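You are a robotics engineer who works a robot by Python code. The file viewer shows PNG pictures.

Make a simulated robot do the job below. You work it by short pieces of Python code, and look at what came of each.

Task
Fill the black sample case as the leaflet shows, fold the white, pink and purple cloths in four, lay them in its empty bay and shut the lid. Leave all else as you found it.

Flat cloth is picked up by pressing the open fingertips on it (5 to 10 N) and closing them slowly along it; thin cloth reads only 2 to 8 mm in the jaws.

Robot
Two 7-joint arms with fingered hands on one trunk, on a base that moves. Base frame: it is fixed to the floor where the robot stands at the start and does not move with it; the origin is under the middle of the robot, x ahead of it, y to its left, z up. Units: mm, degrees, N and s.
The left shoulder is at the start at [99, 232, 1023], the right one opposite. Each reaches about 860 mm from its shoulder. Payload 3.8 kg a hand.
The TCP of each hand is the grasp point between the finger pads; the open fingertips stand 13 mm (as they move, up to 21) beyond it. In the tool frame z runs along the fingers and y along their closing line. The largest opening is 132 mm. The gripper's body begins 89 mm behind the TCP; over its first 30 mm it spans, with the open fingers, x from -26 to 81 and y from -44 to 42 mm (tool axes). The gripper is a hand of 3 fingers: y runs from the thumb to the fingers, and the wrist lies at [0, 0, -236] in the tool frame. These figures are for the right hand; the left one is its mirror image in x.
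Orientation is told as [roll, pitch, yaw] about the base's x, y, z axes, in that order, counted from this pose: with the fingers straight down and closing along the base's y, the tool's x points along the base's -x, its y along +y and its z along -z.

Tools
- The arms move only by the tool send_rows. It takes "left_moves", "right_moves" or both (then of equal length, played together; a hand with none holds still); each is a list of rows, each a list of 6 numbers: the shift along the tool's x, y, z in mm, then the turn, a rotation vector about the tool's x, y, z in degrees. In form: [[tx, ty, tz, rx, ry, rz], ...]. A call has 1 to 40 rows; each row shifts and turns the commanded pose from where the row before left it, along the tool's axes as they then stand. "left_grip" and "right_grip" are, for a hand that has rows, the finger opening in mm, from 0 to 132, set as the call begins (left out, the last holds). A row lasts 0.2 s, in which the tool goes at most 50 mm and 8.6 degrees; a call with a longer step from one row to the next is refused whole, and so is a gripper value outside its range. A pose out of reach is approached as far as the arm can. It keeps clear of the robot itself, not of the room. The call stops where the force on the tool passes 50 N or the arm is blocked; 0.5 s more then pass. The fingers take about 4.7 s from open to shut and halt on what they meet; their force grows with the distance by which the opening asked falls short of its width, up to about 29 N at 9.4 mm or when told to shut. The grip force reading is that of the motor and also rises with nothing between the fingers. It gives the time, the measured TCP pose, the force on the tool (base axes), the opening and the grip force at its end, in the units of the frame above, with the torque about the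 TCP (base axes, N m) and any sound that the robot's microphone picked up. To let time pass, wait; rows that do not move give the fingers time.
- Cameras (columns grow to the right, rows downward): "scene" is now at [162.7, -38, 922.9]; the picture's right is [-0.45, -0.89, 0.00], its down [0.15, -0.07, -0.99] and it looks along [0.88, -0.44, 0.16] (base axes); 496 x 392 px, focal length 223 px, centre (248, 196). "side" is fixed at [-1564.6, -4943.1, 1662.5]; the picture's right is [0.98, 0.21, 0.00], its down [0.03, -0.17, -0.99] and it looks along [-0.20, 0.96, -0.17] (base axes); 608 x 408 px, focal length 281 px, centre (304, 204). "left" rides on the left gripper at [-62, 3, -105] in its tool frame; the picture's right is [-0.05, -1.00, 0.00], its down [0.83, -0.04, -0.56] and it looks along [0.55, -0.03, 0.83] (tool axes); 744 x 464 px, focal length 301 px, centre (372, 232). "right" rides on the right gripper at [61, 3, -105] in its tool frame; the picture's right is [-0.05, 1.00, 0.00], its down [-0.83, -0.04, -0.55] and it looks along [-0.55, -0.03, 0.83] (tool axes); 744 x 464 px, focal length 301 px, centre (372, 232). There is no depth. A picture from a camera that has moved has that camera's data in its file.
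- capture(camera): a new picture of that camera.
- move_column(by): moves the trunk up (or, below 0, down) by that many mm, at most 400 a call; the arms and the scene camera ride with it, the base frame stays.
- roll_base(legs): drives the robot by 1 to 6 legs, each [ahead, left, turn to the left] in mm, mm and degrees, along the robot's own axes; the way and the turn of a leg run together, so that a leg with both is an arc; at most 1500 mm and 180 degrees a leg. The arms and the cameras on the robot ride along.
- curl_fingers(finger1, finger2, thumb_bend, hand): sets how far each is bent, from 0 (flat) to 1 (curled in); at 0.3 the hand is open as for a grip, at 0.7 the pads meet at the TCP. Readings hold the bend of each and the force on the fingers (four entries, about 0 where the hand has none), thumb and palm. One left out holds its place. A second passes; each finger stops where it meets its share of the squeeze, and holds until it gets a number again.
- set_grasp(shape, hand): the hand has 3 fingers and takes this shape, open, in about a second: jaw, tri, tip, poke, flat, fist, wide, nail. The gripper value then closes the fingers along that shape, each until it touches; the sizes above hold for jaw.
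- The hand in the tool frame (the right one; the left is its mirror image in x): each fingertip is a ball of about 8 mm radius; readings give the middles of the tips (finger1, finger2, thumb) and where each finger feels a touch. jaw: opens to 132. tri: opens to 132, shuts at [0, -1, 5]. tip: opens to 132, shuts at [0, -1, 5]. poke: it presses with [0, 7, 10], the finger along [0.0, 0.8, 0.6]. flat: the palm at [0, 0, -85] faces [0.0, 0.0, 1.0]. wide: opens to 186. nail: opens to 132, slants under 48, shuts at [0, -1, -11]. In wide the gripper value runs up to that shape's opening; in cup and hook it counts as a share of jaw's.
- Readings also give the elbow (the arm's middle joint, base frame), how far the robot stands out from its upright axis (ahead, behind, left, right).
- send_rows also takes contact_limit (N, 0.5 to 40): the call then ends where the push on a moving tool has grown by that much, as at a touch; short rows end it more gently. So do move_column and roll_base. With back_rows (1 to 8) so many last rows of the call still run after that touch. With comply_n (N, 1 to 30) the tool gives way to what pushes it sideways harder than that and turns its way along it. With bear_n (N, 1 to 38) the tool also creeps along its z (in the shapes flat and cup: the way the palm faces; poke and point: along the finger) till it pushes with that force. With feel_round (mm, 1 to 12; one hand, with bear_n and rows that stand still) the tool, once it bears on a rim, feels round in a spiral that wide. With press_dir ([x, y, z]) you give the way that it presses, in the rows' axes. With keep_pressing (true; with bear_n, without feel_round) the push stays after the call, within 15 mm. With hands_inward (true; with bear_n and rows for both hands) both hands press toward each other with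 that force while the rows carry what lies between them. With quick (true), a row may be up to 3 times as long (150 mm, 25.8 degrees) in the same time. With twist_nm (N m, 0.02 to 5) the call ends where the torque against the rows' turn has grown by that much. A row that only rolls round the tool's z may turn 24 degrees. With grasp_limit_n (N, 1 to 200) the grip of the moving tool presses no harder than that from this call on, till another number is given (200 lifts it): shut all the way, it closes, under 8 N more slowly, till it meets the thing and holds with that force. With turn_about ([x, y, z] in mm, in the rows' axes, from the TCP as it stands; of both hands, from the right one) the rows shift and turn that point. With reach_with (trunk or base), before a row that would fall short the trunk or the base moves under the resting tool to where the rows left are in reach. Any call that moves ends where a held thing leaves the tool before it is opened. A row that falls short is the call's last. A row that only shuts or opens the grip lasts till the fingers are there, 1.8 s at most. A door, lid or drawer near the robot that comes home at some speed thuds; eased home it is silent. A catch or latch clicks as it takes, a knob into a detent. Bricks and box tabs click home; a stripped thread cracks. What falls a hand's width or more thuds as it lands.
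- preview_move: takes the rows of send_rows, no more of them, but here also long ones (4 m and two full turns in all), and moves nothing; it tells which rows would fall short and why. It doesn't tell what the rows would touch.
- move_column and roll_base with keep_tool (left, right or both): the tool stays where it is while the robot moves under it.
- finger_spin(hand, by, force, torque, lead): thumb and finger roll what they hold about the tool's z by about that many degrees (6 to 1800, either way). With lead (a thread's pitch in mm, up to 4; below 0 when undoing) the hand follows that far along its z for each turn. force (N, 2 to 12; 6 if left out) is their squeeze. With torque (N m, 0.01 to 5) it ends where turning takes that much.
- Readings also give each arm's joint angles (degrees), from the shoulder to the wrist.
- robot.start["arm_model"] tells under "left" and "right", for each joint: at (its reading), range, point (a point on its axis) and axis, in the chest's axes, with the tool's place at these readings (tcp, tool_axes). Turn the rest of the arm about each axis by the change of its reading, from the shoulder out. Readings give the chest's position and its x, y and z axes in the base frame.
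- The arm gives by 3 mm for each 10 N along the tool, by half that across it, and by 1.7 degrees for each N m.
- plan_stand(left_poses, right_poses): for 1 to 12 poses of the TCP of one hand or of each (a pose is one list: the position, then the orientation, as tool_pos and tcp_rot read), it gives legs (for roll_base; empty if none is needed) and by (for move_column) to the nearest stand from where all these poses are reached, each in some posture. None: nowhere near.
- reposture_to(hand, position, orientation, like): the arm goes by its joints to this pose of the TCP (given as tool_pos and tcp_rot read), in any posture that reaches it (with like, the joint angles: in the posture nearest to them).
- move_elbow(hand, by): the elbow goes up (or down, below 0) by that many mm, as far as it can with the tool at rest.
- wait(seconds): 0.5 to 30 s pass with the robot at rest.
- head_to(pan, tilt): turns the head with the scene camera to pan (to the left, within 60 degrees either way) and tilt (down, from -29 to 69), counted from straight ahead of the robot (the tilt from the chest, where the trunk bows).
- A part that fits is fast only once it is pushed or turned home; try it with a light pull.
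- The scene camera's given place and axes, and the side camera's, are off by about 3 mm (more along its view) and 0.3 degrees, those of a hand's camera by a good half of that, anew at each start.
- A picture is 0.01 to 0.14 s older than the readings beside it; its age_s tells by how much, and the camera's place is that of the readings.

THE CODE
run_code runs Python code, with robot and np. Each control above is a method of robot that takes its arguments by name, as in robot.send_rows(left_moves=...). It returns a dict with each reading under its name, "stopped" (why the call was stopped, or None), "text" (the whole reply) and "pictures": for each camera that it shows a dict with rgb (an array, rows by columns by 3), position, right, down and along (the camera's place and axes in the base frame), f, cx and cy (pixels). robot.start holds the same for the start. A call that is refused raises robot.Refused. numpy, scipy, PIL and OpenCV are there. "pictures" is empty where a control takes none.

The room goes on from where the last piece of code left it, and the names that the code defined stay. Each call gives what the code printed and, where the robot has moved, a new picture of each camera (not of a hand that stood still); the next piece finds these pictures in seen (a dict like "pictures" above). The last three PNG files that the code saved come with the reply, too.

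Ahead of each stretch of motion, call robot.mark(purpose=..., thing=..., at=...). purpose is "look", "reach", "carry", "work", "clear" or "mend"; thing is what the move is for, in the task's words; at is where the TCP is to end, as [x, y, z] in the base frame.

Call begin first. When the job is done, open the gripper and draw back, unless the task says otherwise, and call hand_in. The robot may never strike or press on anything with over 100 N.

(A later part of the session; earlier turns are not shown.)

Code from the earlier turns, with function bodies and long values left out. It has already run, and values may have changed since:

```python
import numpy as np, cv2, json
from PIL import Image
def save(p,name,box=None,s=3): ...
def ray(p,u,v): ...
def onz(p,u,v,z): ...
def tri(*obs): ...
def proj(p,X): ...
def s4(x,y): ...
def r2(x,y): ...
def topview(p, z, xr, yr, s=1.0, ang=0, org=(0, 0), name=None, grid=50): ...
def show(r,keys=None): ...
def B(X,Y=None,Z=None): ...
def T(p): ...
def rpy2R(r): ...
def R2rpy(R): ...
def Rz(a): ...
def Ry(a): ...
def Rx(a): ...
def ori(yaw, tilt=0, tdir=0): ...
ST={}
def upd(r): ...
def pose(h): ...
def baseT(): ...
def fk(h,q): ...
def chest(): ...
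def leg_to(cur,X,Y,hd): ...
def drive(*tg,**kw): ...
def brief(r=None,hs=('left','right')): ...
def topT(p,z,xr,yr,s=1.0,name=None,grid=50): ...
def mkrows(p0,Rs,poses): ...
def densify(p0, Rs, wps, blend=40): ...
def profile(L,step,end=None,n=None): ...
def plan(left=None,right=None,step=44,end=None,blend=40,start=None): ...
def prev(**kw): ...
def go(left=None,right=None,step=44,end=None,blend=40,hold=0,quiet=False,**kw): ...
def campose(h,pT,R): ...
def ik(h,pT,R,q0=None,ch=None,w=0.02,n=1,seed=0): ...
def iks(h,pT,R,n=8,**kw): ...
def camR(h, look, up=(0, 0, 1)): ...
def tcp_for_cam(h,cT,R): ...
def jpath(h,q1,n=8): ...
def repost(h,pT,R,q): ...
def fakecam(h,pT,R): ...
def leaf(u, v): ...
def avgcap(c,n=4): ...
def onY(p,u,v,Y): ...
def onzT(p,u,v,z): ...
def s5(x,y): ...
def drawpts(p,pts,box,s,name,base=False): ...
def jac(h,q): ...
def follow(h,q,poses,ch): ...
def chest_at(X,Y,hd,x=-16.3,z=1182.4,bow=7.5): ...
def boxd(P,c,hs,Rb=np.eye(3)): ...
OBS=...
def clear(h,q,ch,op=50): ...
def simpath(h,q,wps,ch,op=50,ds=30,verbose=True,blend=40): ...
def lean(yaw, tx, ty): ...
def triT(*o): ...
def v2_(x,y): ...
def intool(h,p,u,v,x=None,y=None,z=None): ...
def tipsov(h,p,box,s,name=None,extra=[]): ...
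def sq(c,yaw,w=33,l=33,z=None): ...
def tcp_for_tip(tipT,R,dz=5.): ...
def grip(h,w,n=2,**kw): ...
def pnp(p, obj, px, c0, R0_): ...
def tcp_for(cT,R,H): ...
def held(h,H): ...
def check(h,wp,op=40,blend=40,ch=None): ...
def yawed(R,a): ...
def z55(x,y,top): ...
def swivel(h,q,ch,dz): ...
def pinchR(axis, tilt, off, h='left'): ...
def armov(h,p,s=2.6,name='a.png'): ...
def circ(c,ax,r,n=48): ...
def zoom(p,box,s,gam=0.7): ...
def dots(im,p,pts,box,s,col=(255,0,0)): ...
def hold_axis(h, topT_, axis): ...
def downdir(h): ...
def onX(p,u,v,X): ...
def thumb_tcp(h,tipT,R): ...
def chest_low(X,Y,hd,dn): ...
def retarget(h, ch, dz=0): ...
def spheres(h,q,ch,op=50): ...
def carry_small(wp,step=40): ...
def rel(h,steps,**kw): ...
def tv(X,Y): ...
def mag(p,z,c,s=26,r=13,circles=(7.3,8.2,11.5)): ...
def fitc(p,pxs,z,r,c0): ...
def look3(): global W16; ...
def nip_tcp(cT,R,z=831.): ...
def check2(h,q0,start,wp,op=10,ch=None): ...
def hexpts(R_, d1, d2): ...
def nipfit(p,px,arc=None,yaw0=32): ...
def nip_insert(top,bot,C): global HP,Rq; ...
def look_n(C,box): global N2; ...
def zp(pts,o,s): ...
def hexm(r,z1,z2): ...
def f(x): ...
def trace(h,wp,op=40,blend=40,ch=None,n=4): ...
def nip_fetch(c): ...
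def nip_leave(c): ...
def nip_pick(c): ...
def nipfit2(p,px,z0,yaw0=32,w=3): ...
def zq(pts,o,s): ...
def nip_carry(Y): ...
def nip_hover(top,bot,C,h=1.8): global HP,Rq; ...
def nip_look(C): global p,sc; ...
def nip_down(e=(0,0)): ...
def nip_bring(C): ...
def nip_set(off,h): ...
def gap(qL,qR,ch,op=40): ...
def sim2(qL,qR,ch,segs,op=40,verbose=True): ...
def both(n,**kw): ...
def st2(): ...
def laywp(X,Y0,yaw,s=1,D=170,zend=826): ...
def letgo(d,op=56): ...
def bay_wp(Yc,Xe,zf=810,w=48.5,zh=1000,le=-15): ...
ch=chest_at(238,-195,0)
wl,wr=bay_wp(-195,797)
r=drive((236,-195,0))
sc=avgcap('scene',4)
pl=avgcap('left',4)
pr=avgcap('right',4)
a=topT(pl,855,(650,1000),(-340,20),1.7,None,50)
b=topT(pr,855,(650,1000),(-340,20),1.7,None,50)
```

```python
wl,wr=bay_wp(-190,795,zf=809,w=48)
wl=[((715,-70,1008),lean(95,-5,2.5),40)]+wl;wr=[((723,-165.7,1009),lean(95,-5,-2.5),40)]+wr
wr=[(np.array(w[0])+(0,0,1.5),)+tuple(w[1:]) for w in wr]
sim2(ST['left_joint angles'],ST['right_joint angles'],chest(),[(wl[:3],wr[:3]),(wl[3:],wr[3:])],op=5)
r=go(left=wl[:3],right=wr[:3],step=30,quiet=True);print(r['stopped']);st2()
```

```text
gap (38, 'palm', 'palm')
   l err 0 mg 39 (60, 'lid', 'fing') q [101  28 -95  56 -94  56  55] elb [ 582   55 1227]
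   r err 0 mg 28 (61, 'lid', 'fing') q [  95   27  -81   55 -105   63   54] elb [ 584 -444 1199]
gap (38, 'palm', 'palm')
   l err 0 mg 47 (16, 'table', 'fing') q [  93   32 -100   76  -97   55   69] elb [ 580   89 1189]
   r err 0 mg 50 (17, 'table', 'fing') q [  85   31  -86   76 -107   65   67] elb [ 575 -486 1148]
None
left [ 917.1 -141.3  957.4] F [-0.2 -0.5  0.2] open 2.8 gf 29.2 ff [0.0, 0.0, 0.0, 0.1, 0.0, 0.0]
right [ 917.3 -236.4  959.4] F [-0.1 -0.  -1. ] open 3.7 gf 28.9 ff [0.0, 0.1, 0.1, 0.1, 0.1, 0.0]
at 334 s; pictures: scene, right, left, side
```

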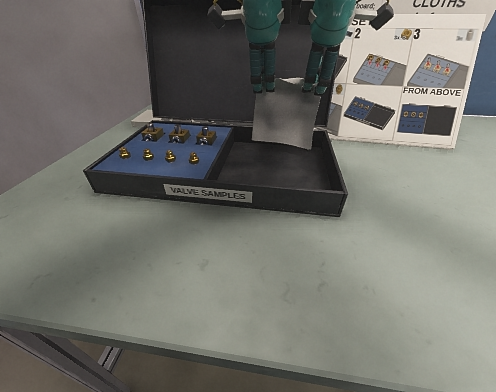

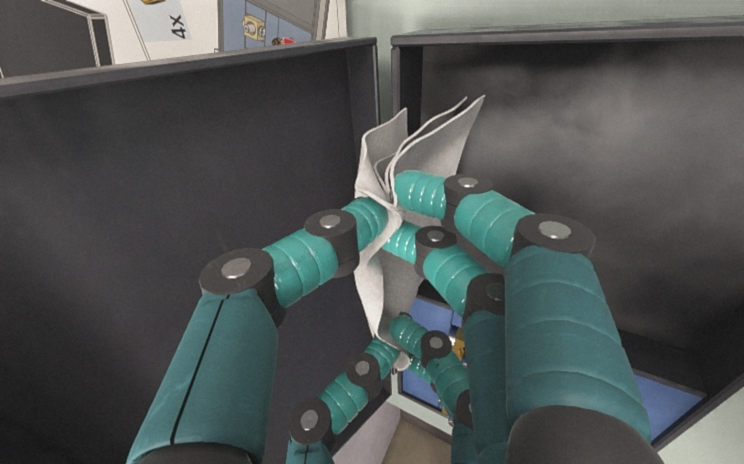

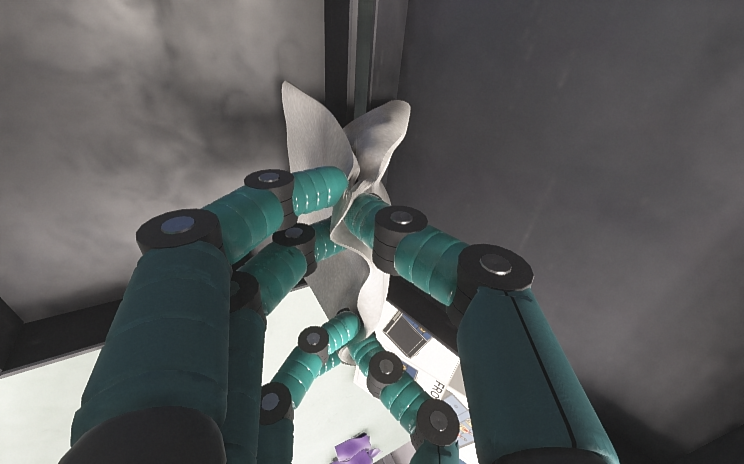

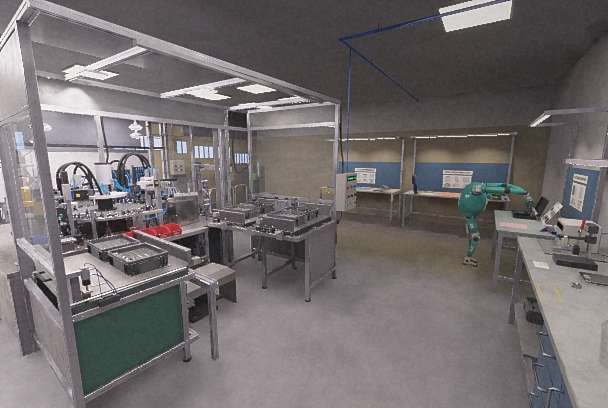

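```python
r=go(left=wl[3:],right=wr[3:],step=18,quiet=True);print(r['stopped']);st2()
sc=avgcap('scene',4);Image.fromarray(zoom(sc,(180,60,380,230),5,0.8)).save('a.png')
```

```text
None
left [ 794.9 -141.5  831. ] F [ 0.2 -0.7  0.8] open 2.8 gf 29.2 ff [0.0, 0.1, 0.0, 0.0, 0.0, 0.0]
right [ 794.6 -237.3  832.9] F [0.4 0.6 0.1] open 3.4 gf 28.8 ff [0.0, 0.1, 0.0, 0.0, 0.1, 0.0]
at 338 s; pictures: scene, right, left, side, a.png
```

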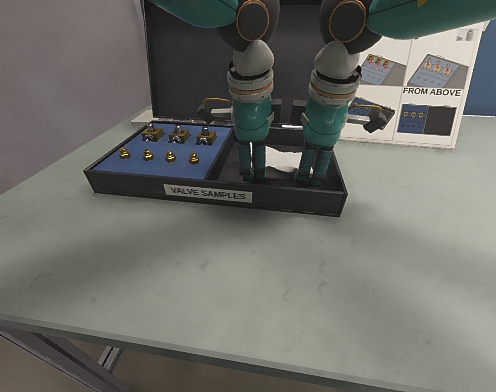

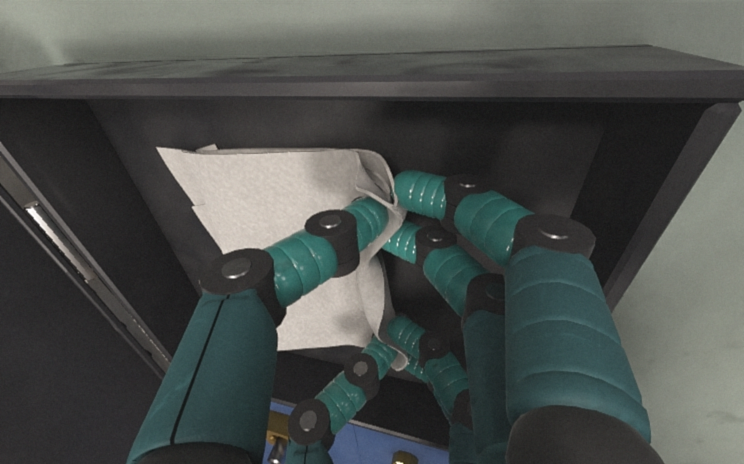

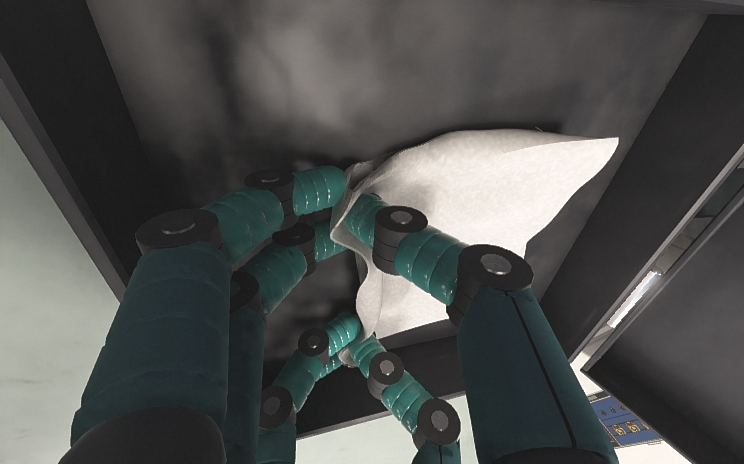

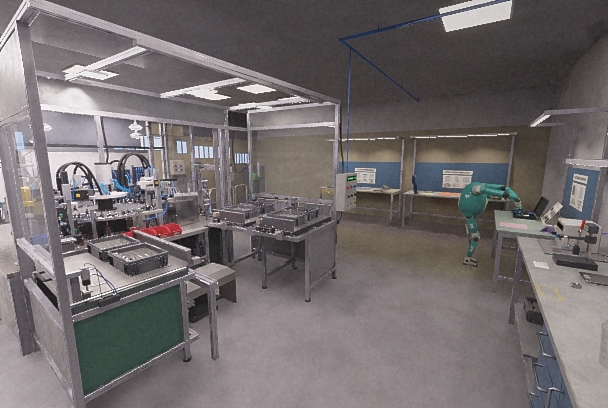

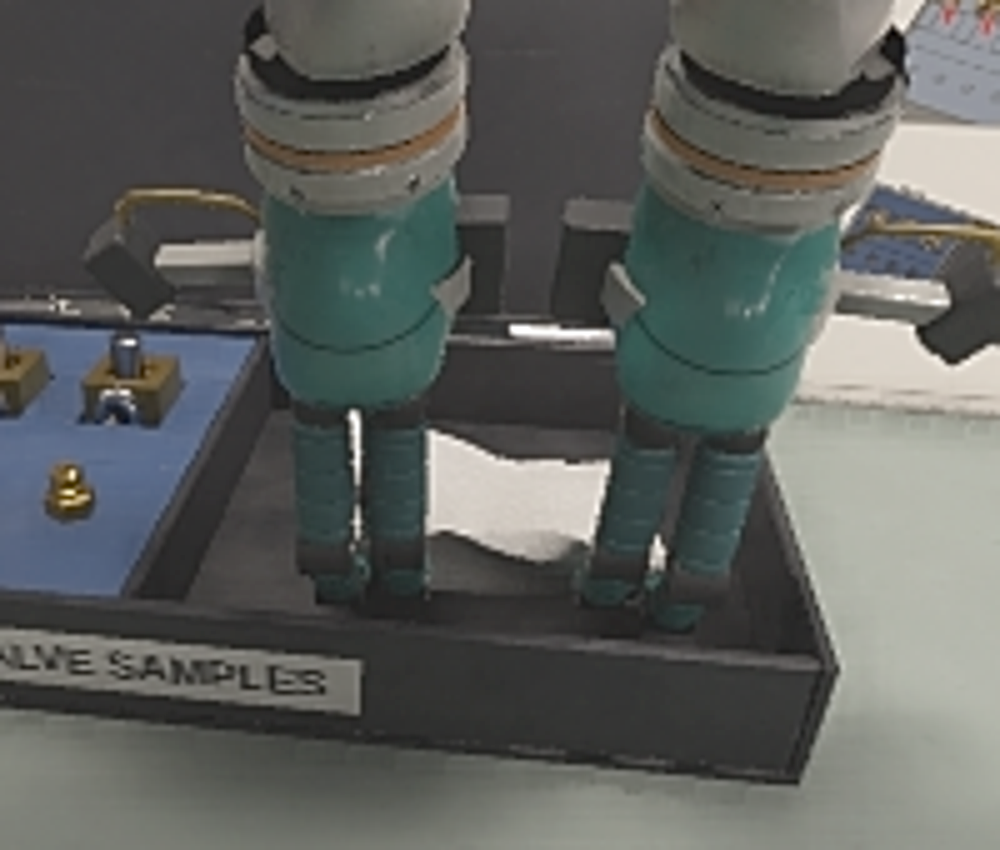

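```python
OBS['front']=(np.array([711.,-68.,830.]),np.array([3.,217.,25.]),np.eye(3))
OBS['rwall']=(np.array([834.,-285.,830.]),np.array([124.,3.,25.]),np.eye(3))
OBS['nest']=(np.array([834.,42.,840.]),np.array([124.,108.,36.]),np.eye(3))
def bay_letgo(st=14,op=32):
    k=st/14
    steps=[(-1*k,0,0.5),(-2*k,0,1),(-3*k,0,2),(-3*k,0,3),(-3*k,0,5),(-2*k,0,8)];m={}
    for h in('left','right'):
        R=pose(h)[1];m[h+'_moves']=[[float(x) for x in R.T@B(np.array(s_,float))]+[0.,0.,0.] for s_ in steps]
        p0=T(pose(h)[0]);c=check(h,[(p0+np.sum(steps[:4],0),R),(p0+np.sum(steps,0),R)],op+6)
        if c<2: print('too tight');return
    robot.mark(purpose="clear",thing=THING,at=list(B(T(pose('left')[0])+np.sum(steps,0))))
    return upd(robot.send_rows(left_grip=op,right_grip=op,**m))
THING='white cloth'
r=bay_letgo()
if r:
    print(r['stopped']);st2()
    pL,pR=T(pose('left')[0]),T(pose('right')[0])
    wl=[(pL+(-14,0,50),lean(90,-14,3),30),((770,-90,965),lean(55,-6,0))]
    wr=[(pR+(-14,0,50),lean(90,-14,-3),30),((650,-330,965),lean(135,-4,0))]
    sim2(ST['left_joint angles'],ST['right_joint angles'],chest(),[(wl,wr)],op=56)
```

```text
check: least (14, 'front', 'fing') at [ 786. -142.  839.] end (15, 'front', 'fing') margin 47 err 0.3 q [ 95.  34. -99.  82. -99.  57.  73.]
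check: least (15, 'front', 'fing') at [ 781. -237.  852.] end (15, 'front', 'fing') margin 48 err 0.2 q [  86.   34.  -84.   82. -107.   67.   70.]
None
left [ 781.5 -140.8  850.9] F [-0.3  0.4 -0.2] open 32.5 gf 0.1 ff [0.0, 0.0, 0.0, 0.0, 0.0, 0.0]
right [ 780.5 -237.5  852.3] F [ 0.5 -0.5 -1. ] open 33.2 gf 0.1 ff [0.0, 0.1, 0.0, 0.0, 0.0, 0.0]
gap (40, 'palm', 'palm')
   l err 0 mg 42 (17, 'front', 'fing') q [103  44 -93  83 -81  73  23] elb [ 563  138 1264]
   r err 0 mg 30 (19, 'front', 'fing') q [ 93  59 -80 114 -89  81  30] elb [ 528 -607 1241]
at 340 s; pictures: scene, right, left, side
```

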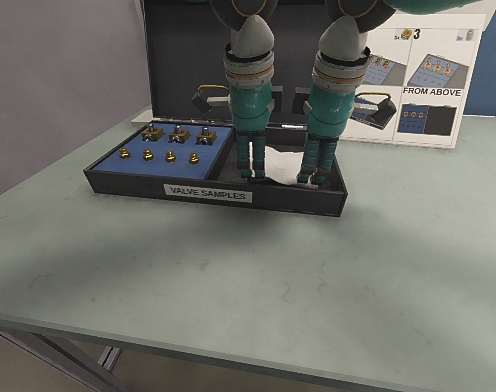

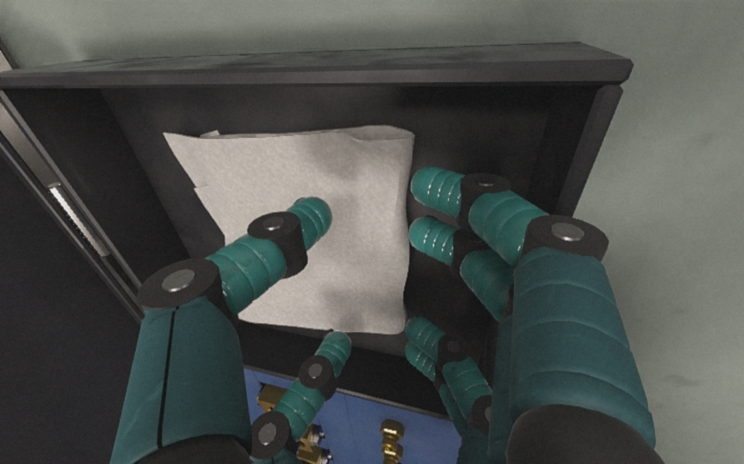

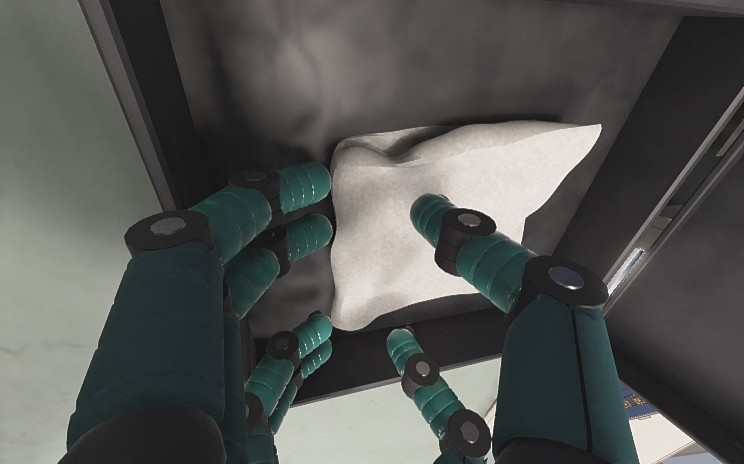

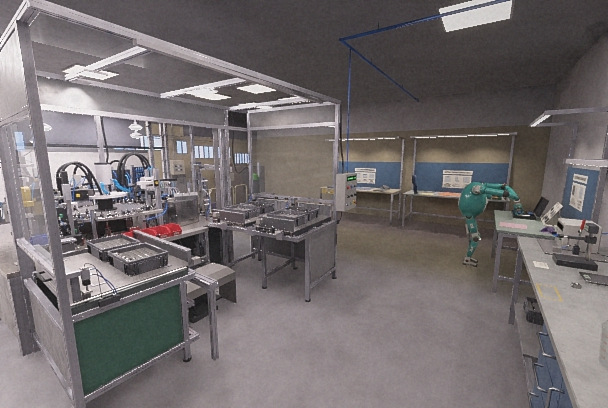

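```python
robot.mark(purpose="reach",thing="pink cloth",at=list(B(np.array([794,-826,816.]))))
r=go(left=wl,right=wr,left_grip=56,right_grip=56,quiet=True);print(r['stopped']);st2()
sc=avgcap('scene',4);pl=avgcap('left',4);pr=avgcap('right',4)
a=topT(pl,818,(690,980),(-310,-30),2.2,None,50);b=topT(pr,818,(690,980),(-310,-30),2.2,None,50)
Image.fromarray(np.hstack([a,b])).save('a.png')
Image.fromarray(zoom(sc,(200,100,370,220),6,0.8)).save('b.png')
W1=dict(sc=sc,pl=pl,pr=pr)
r=drive((226,-810,-12))
sc=avgcap('scene',4);im=topT(sc,806,(480,1250),(-1220,-560),1.2,'c.png',50)
```

```text
None
left [769.8 -90.1 964.7] F [-0.4  0.6 -0.3] open 55.5 gf 0.0 ff [0.0, 0.1, 0.1, 0.0, 0.0, 0.0]
right [ 649.6 -328.7  965.6] F [ 0.8 -0.6 -0.8] open 55.8 gf 0.0 ff [0.1, 0.1, 0.0, 0.0, 0.0, 0.0]
stopped None base [ 231.5 -814.7  -12. ] stands out [600.0, 280.0, 400.0, 480.0]
at 348 s; pictures: scene, right, left, side, a.png, b.png, c.png
```

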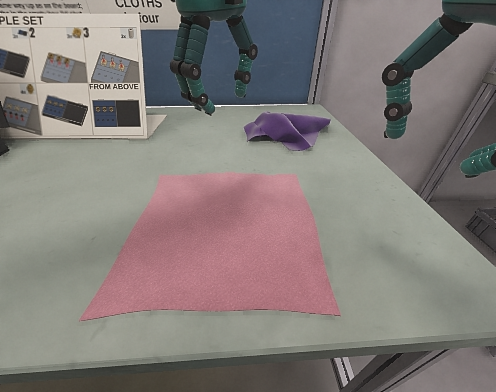

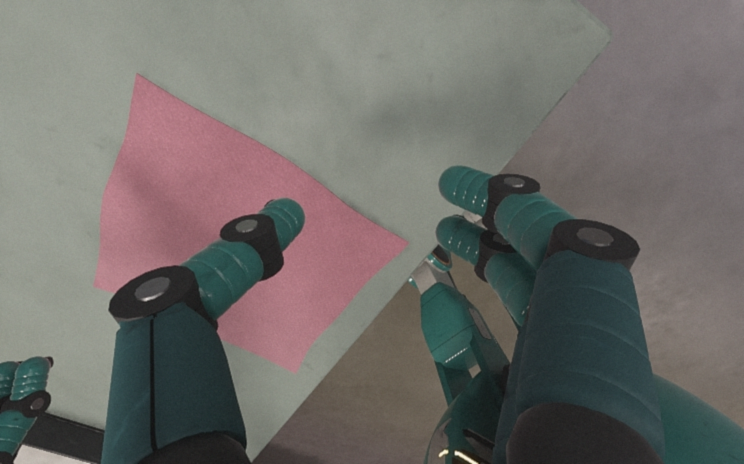

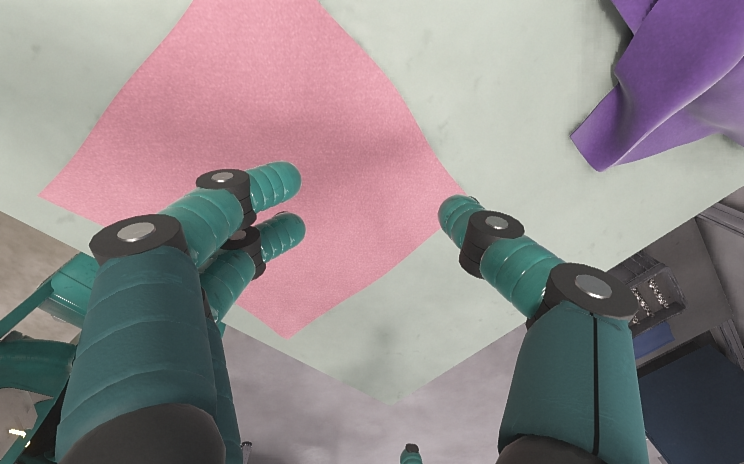

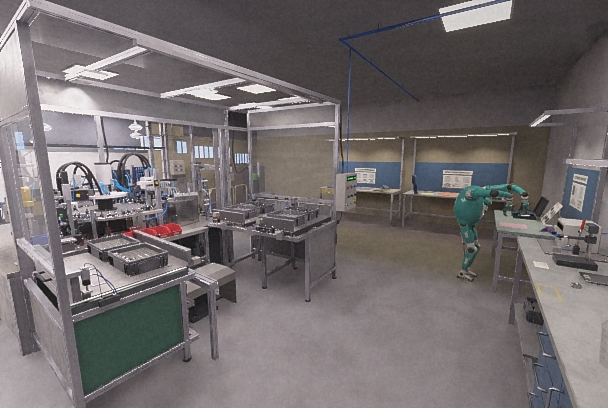

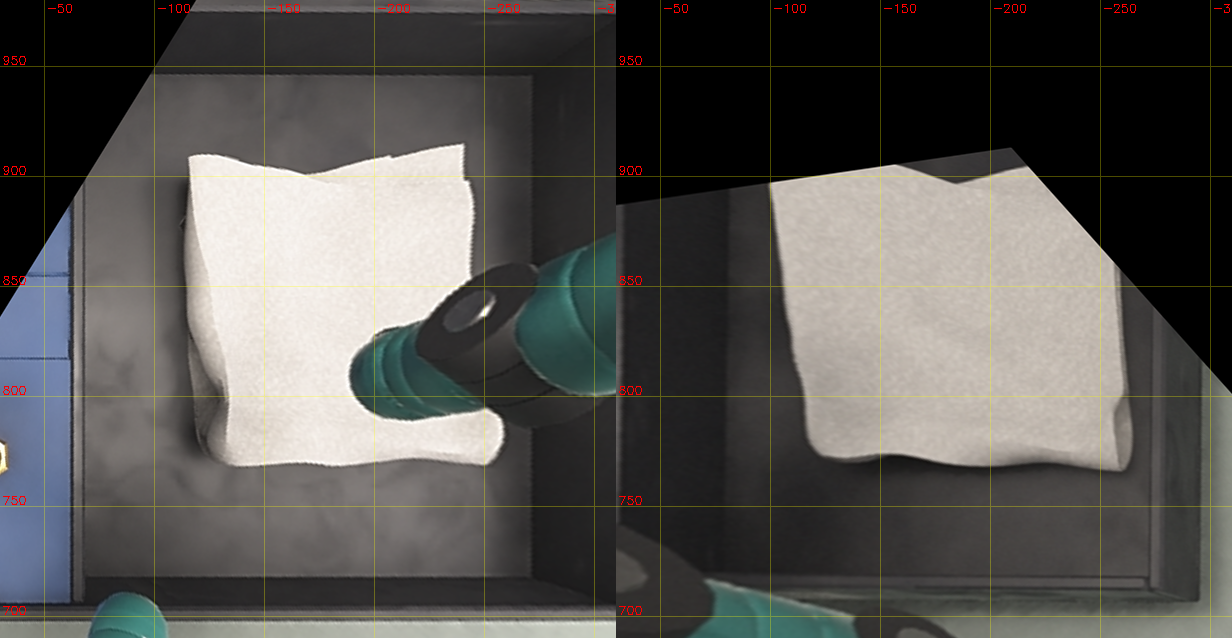

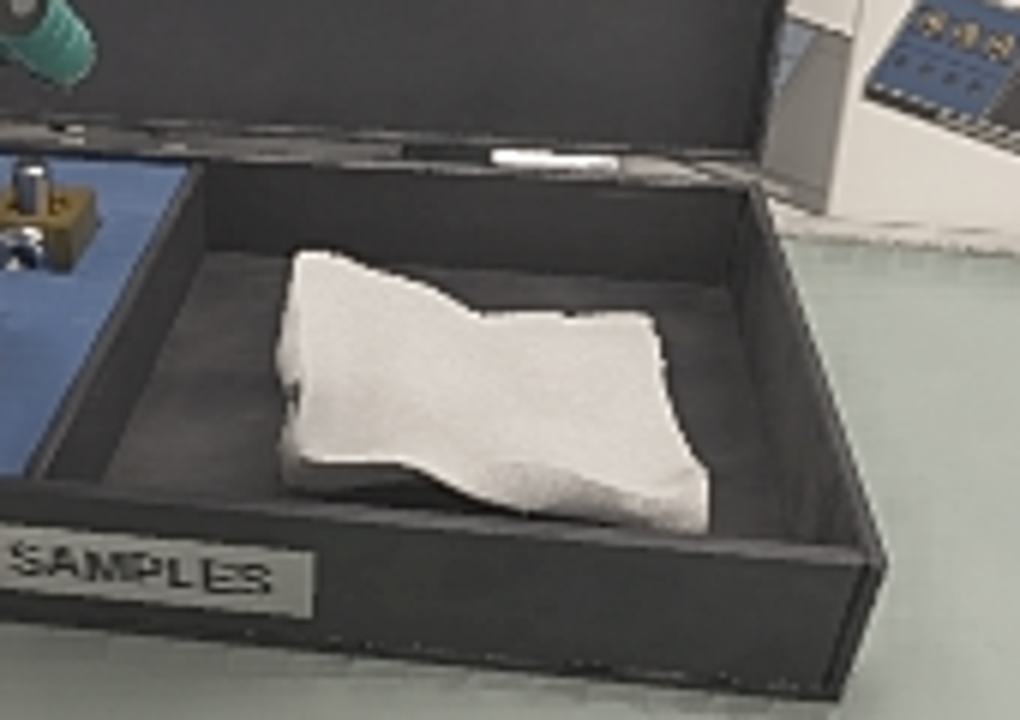

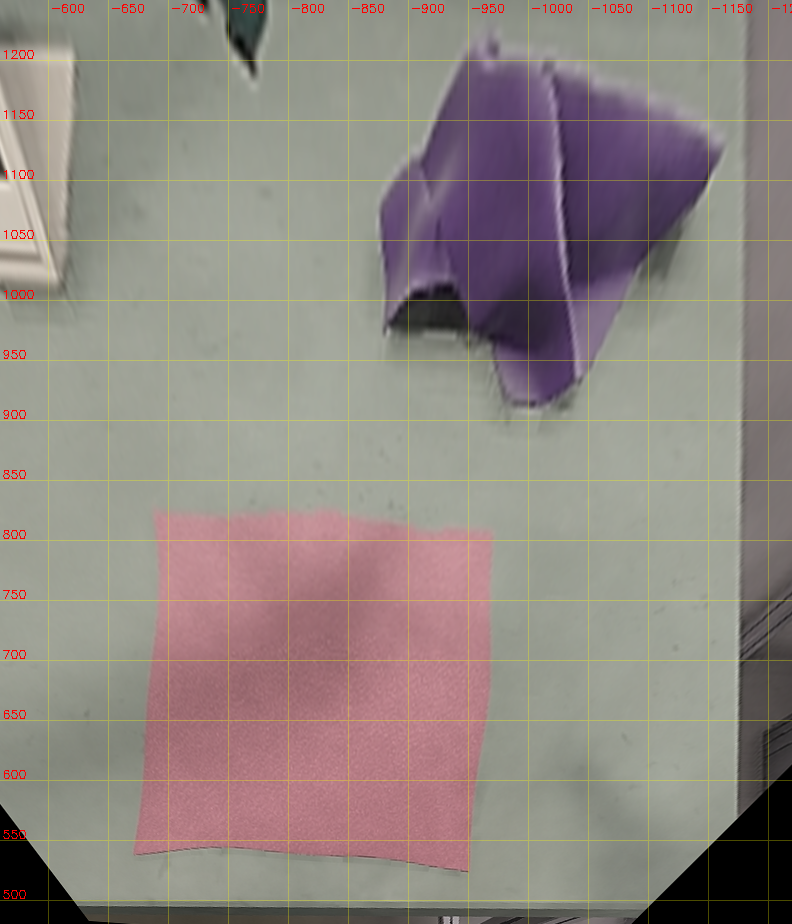

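```python
PUR1=dict(sc=sc,pl=avgcap('left',4),pr=avgcap('right',4))
a0=-3.7
wl=[((792,-824,895),ori(a0+4),30),((795,-824,850),ori(a0))]
wr=[((570,-850,905),ori(165),40),((560,-812.5,850),ori(180+a0))]
sim2(ST['left_joint angles'],ST['right_joint angles'],chest(),[(wl,wr)],op=56)
r=go(left=wl,right=wr,quiet=True);print(r['stopped']);st2()
pl=avgcap('left',4);pr=avgcap('right',4)
a=topT(pl,802,(500,860),(-1010,-630),1.8,None,50);b=topT(pr,803,(500,860),(-1010,-630),1.8,None,50)
Image.fromarray(np.hstack([a,b])).save('a.png')
```

```text
gap (109, 'fore', 'fore')
   l err 0 mg 41 (37, 'table', 'fing') q [ 91  34 -93  64 -81  71 -35] elb [ 625 -597 1181]
   r err 0 mg 30 (37, 'table', 'fing') q [ 91  19 -88 100 -98  76   2] elb [  521 -1099  1163]
None
left [ 795.1 -823.6  851.2] F [-0.5  1.2 -0.9] open 55.5 gf 0.0 ff [0.0, 0.0, 0.1, 0.0, 0.0, 0.0]
right [ 559.8 -811.4  850.9] F [ 0.5 -0.5 -0.7] open 55.8 gf 0.1 ff [0.0, 0.0, 0.1, 0.0, 0.0, 0.1]
at 350 s; pictures: scene, right, left, side, a.png
```

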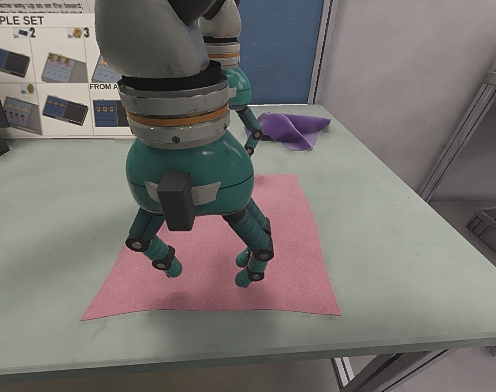

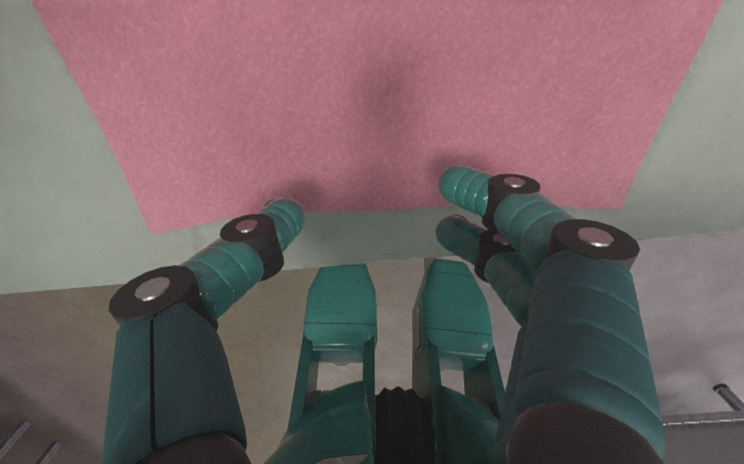

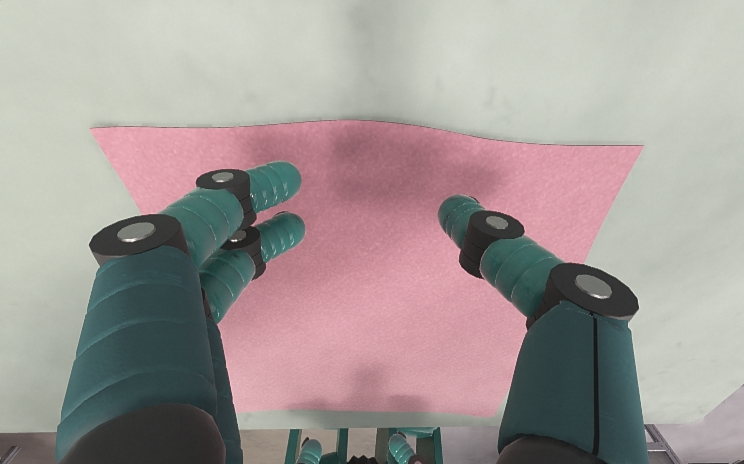

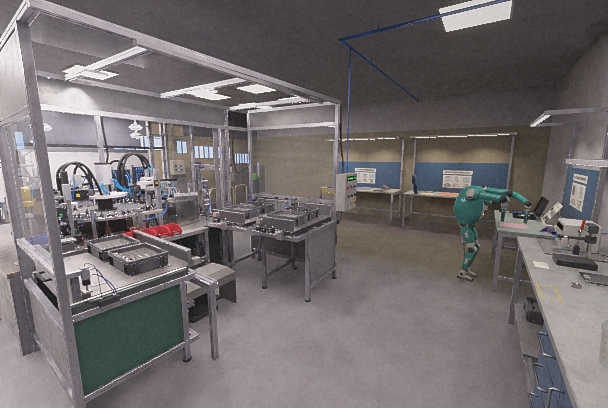

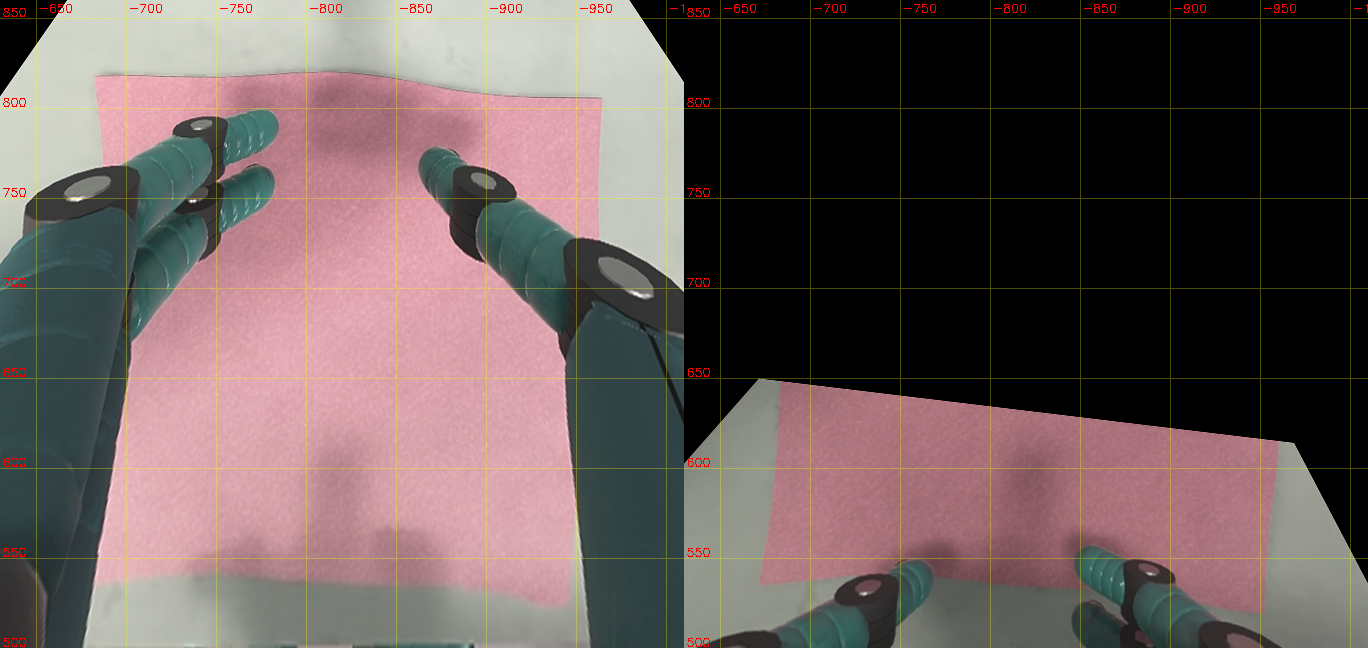

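```python
THING='pink cloth'
def pinch2(L,R_,zl=819,zr=820.5,n=3):
    r=go(left=[((L[0],L[1],zl),L[2])],right=[((R_[0],R_[1],zr),R_[2])],step=14,quiet=True);print(r['stopped'])
    robot.mark(purpose="work",thing=THING,at=list(B(np.array([L[0],L[1],815.]))))
    r=both(n,bear_n=8);st2()
    r=both(3,bear_n=8,left_grip=0,right_grip=0);print(r['stopped'],r['t']);st2()
    print(ST['left_fingertips'],ST['right_fingertips'])
pinch2((795,-823.3,ori(a0)),(558,-814,ori(180+a0)))
robot.mark(purpose="work",thing=THING,at=list(B(np.array([795,-890,972.]))))
r=go(left=[((795,-830,850),ori(a0),20),((795,-893,972),ori(0))],right=[((559,-820,850),ori(180+a0),20),((560,-884,972),ori(180))],step=22,quiet=True);print(r['stopped']);st2()
print(ST['left_fingertips'],ST['right_fingertips'])
```

```text
None
left [ 795.3 -822.9  813.4] F [-1.   2.3 12.3] open 56.1 gf 0.0 ff [0.0, 0.0, 0.0, 0.0, 0.0, 0.1]
right [ 558.3 -813.9  815.6] F [ 2.2 -1.4 10.6] open 56.1 gf 0.1 ff [0.2, 0.0, 0.0, 0.1, 0.0, 0.0]
None 357.1
left [ 794.4 -824.3  813.3] F [-2.7  0.4  8.9] open 0.3 gf 29.5 ff [0.1, 0.0, 0.0, 0.0, 0.0, 0.0]
right [ 559.1 -814.2  814. ] F [ 0.8 -2.   9.7] open 7.4 gf 29.0 ff [0.1, 0.0, 0.0, 0.1, 0.0, 0.0]
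[[-12.2, 13.4, 3.9], [11.4, 12.9, 4.8], [-0.3, -0.7, 2.8]] [[12.3, 7.0, 2.6], [-12.6, 6.1, 2.8], [-0.2, -6.4, 1.1]]
None
left [ 794.3 -892.5  967.5] F [-2.8  1.4 -1.2] open 0.0 gf 29.1 ff [0.1, 0.1, 0.0, 0.0, 0.1, 0.0]
right [ 560.2 -884.7  967.7] F [ 2.7 -1.  -0.8] open 6.5 gf 28.7 ff [0.0, 0.0, 0.1, 0.0, 0.0, 0.0]
[[-12.2, 13.4, 3.9], [11.4, 12.1, 4.1], [-0.2, 0.8, 3.1]] [[12.0, 5.2, 2.9], [-12.6, 6.1, 2.8], [-0.2, -6.4, 1.1]]
at 360 s; pictures: scene, right, left, side
```

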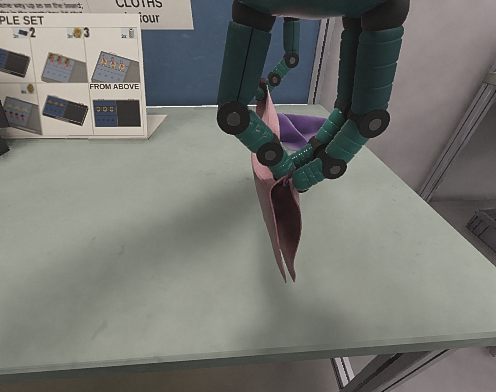

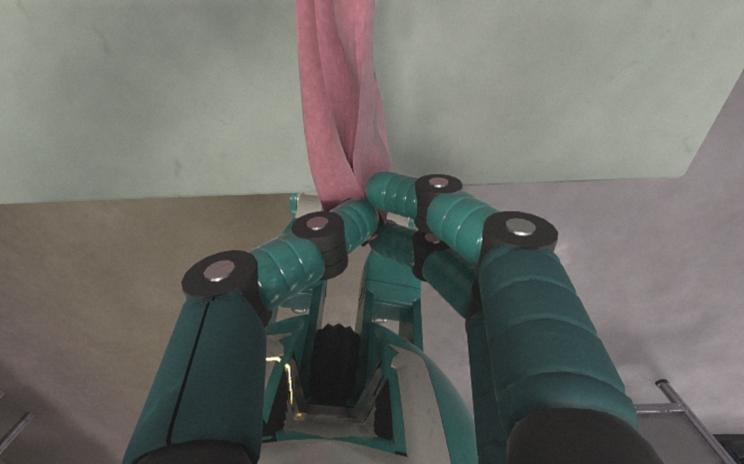

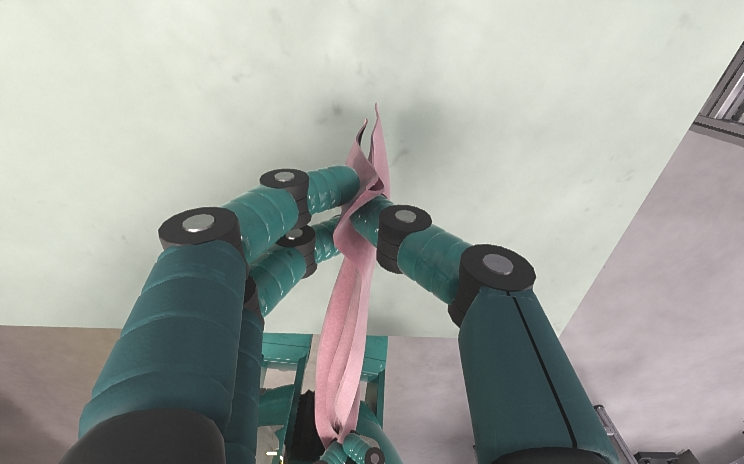

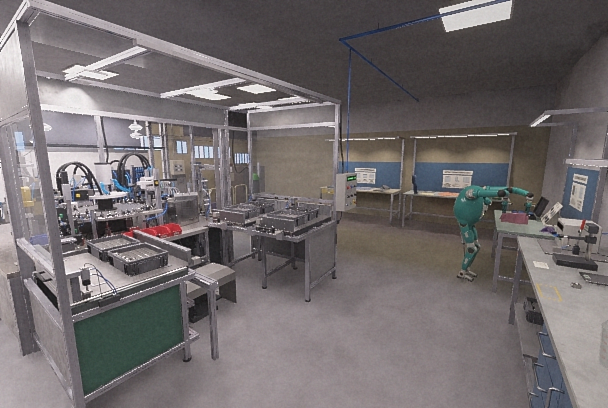

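```python
wl=laywp(794,-892,0);wr=laywp(561,-891,180)
sim2(ST['left_joint angles'],ST['right_joint angles'],chest(),[(wl,wr)],op=5)
robot.mark(purpose="work",thing=THING,at=list(B(np.array(wl[-1][0]))))
r=go(left=wl,right=wr,step=20,quiet=True);print(r['stopped']);st2()
pr=avgcap('right',2);save_=Image.fromarray(pr['rgb']).save('b.png')
robot.mark(purpose="clear",thing=THING,at=list(B(np.array([794,-695,856.]))))
r=letgo((0,1,0));print(r['stopped']);st2()
sc=avgcap('scene',4);im=topT(sc,806,(480,900),(-1030,-580),1.8,'a.png',50)
```

```text
gap (92, 'fore', 'fore')
   l err 0 mg 36 (10, 'table', 'fing') q [ 75  57 -82  79 -76  55 -48] elb [ 591 -448 1153]
   r err 0 mg 9 (10, 'table', 'fing') q [ 98 -14 -93  61 -91  90  -8] elb [ 492 -914 1146]
None
left [ 793.8 -720.3  825.5] F [-2.9  0.7 -0.5] open 0.0 gf 29.0 ff [0.0, 0.0, 0.0, 0.1, 0.0, 0.1]
right [ 561.7 -720.6  826.8] F [ 3.2 -0.7  0.2] open 6.5 gf 29.2 ff [0.0, 0.1, 0.0, 0.0, 0.1, 0.0]
None
left [ 794.9 -693.9  855. ] F [-0.3  1.1 -1.1] open 55.2 gf 0.0 ff [0.0, 0.1, 0.0, 0.0, 0.1, 0.1]
right [ 560.5 -693.8  856. ] F [ 0.5 -0.7 -0.9] open 56.1 gf 0.0 ff [0.0, 0.0, 0.1, 0.1, 0.0, 0.0]
at 365 s; pictures: scene, right, left, side, b.png, a.png
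```

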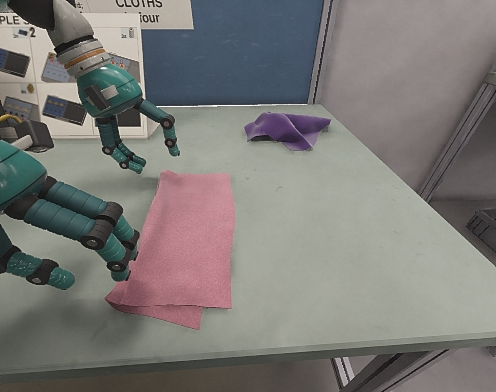

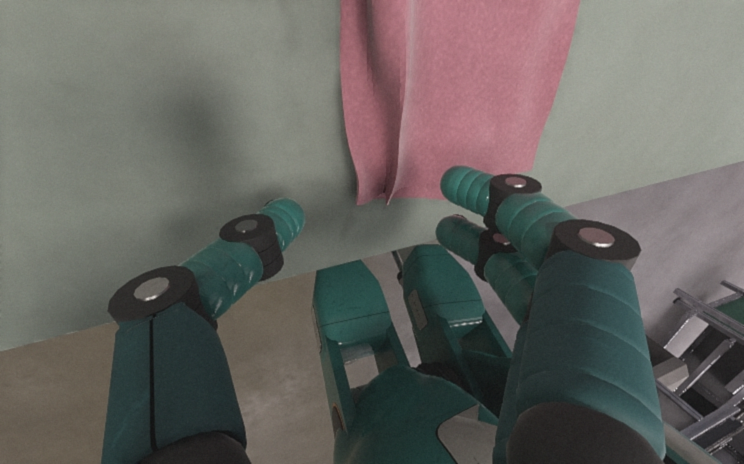

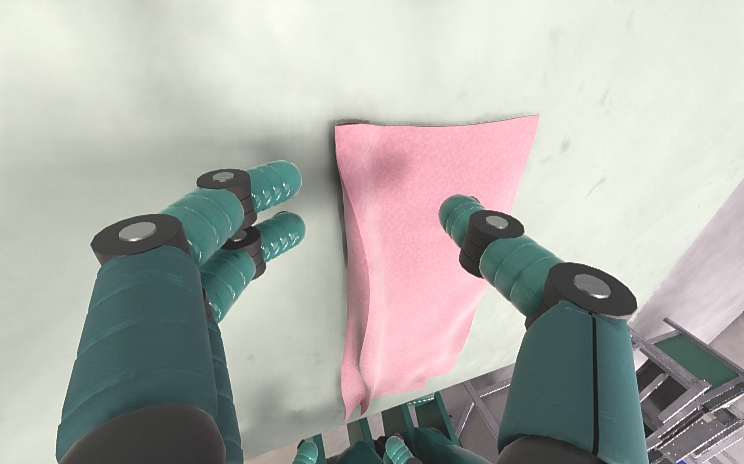

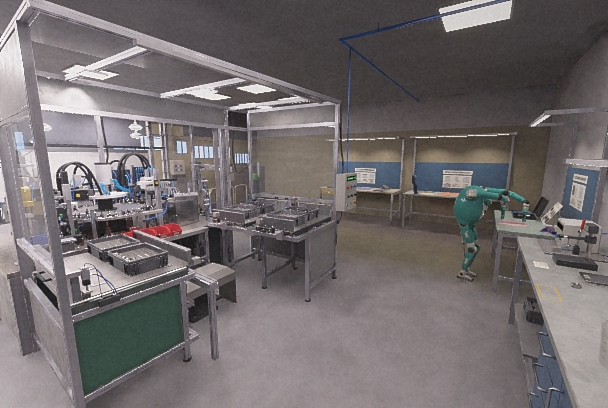

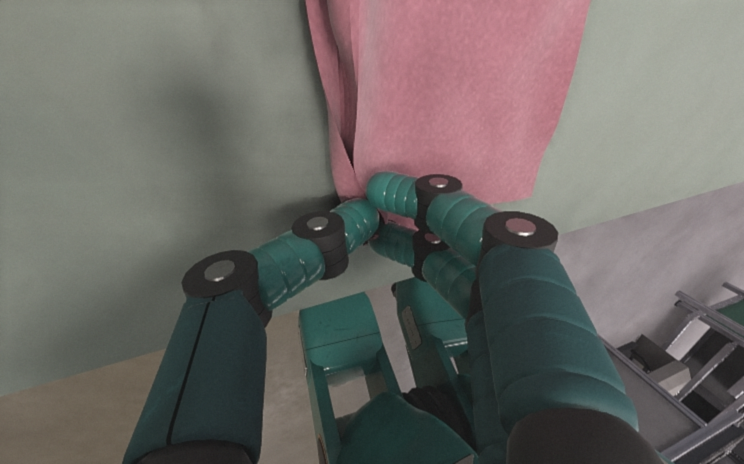

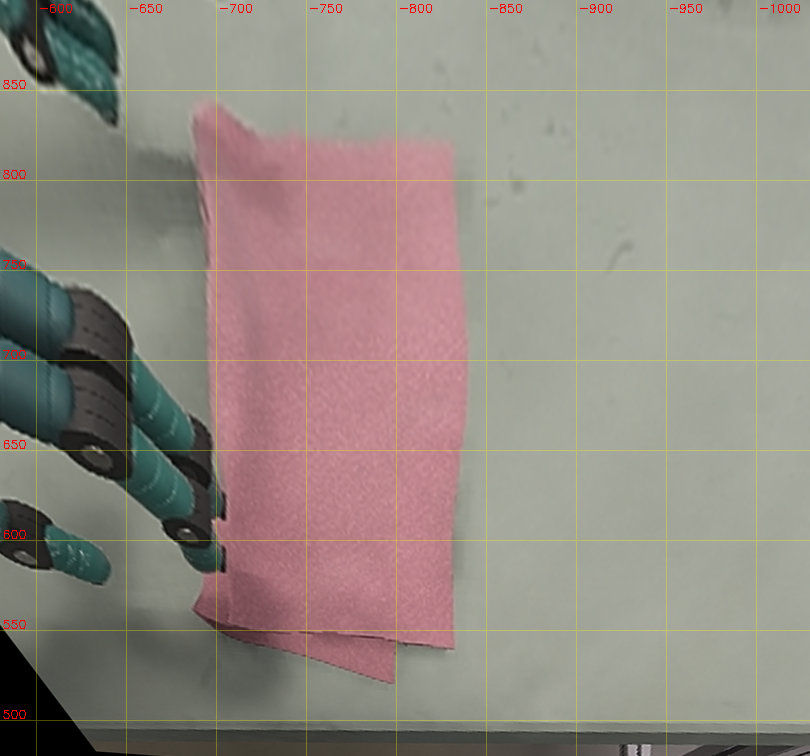

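```python
pl=avgcap('left',4);pr=avgcap('right',4);sc=avgcap('scene',6)
a=topT(pl,805,(490,860),(-880,-640),2.0,None,50);b=topT(pr,805,(490,860),(-880,-640),2.0,None,50);c_=topT(sc,806,(490,860),(-880,-640),2.0,None,50)
Image.fromarray(np.hstack([a,b,c_])).save('a.png')
Image.fromarray(zoom(sc,(95,250,245,340),8,0.9)).save('b.png')
Image.fromarray(zoom(pl,(320,100,560,430),3.2,1.3)).save('c.png')
```

```text
at 365 s; pictures: a.png, b.png, c.png
```

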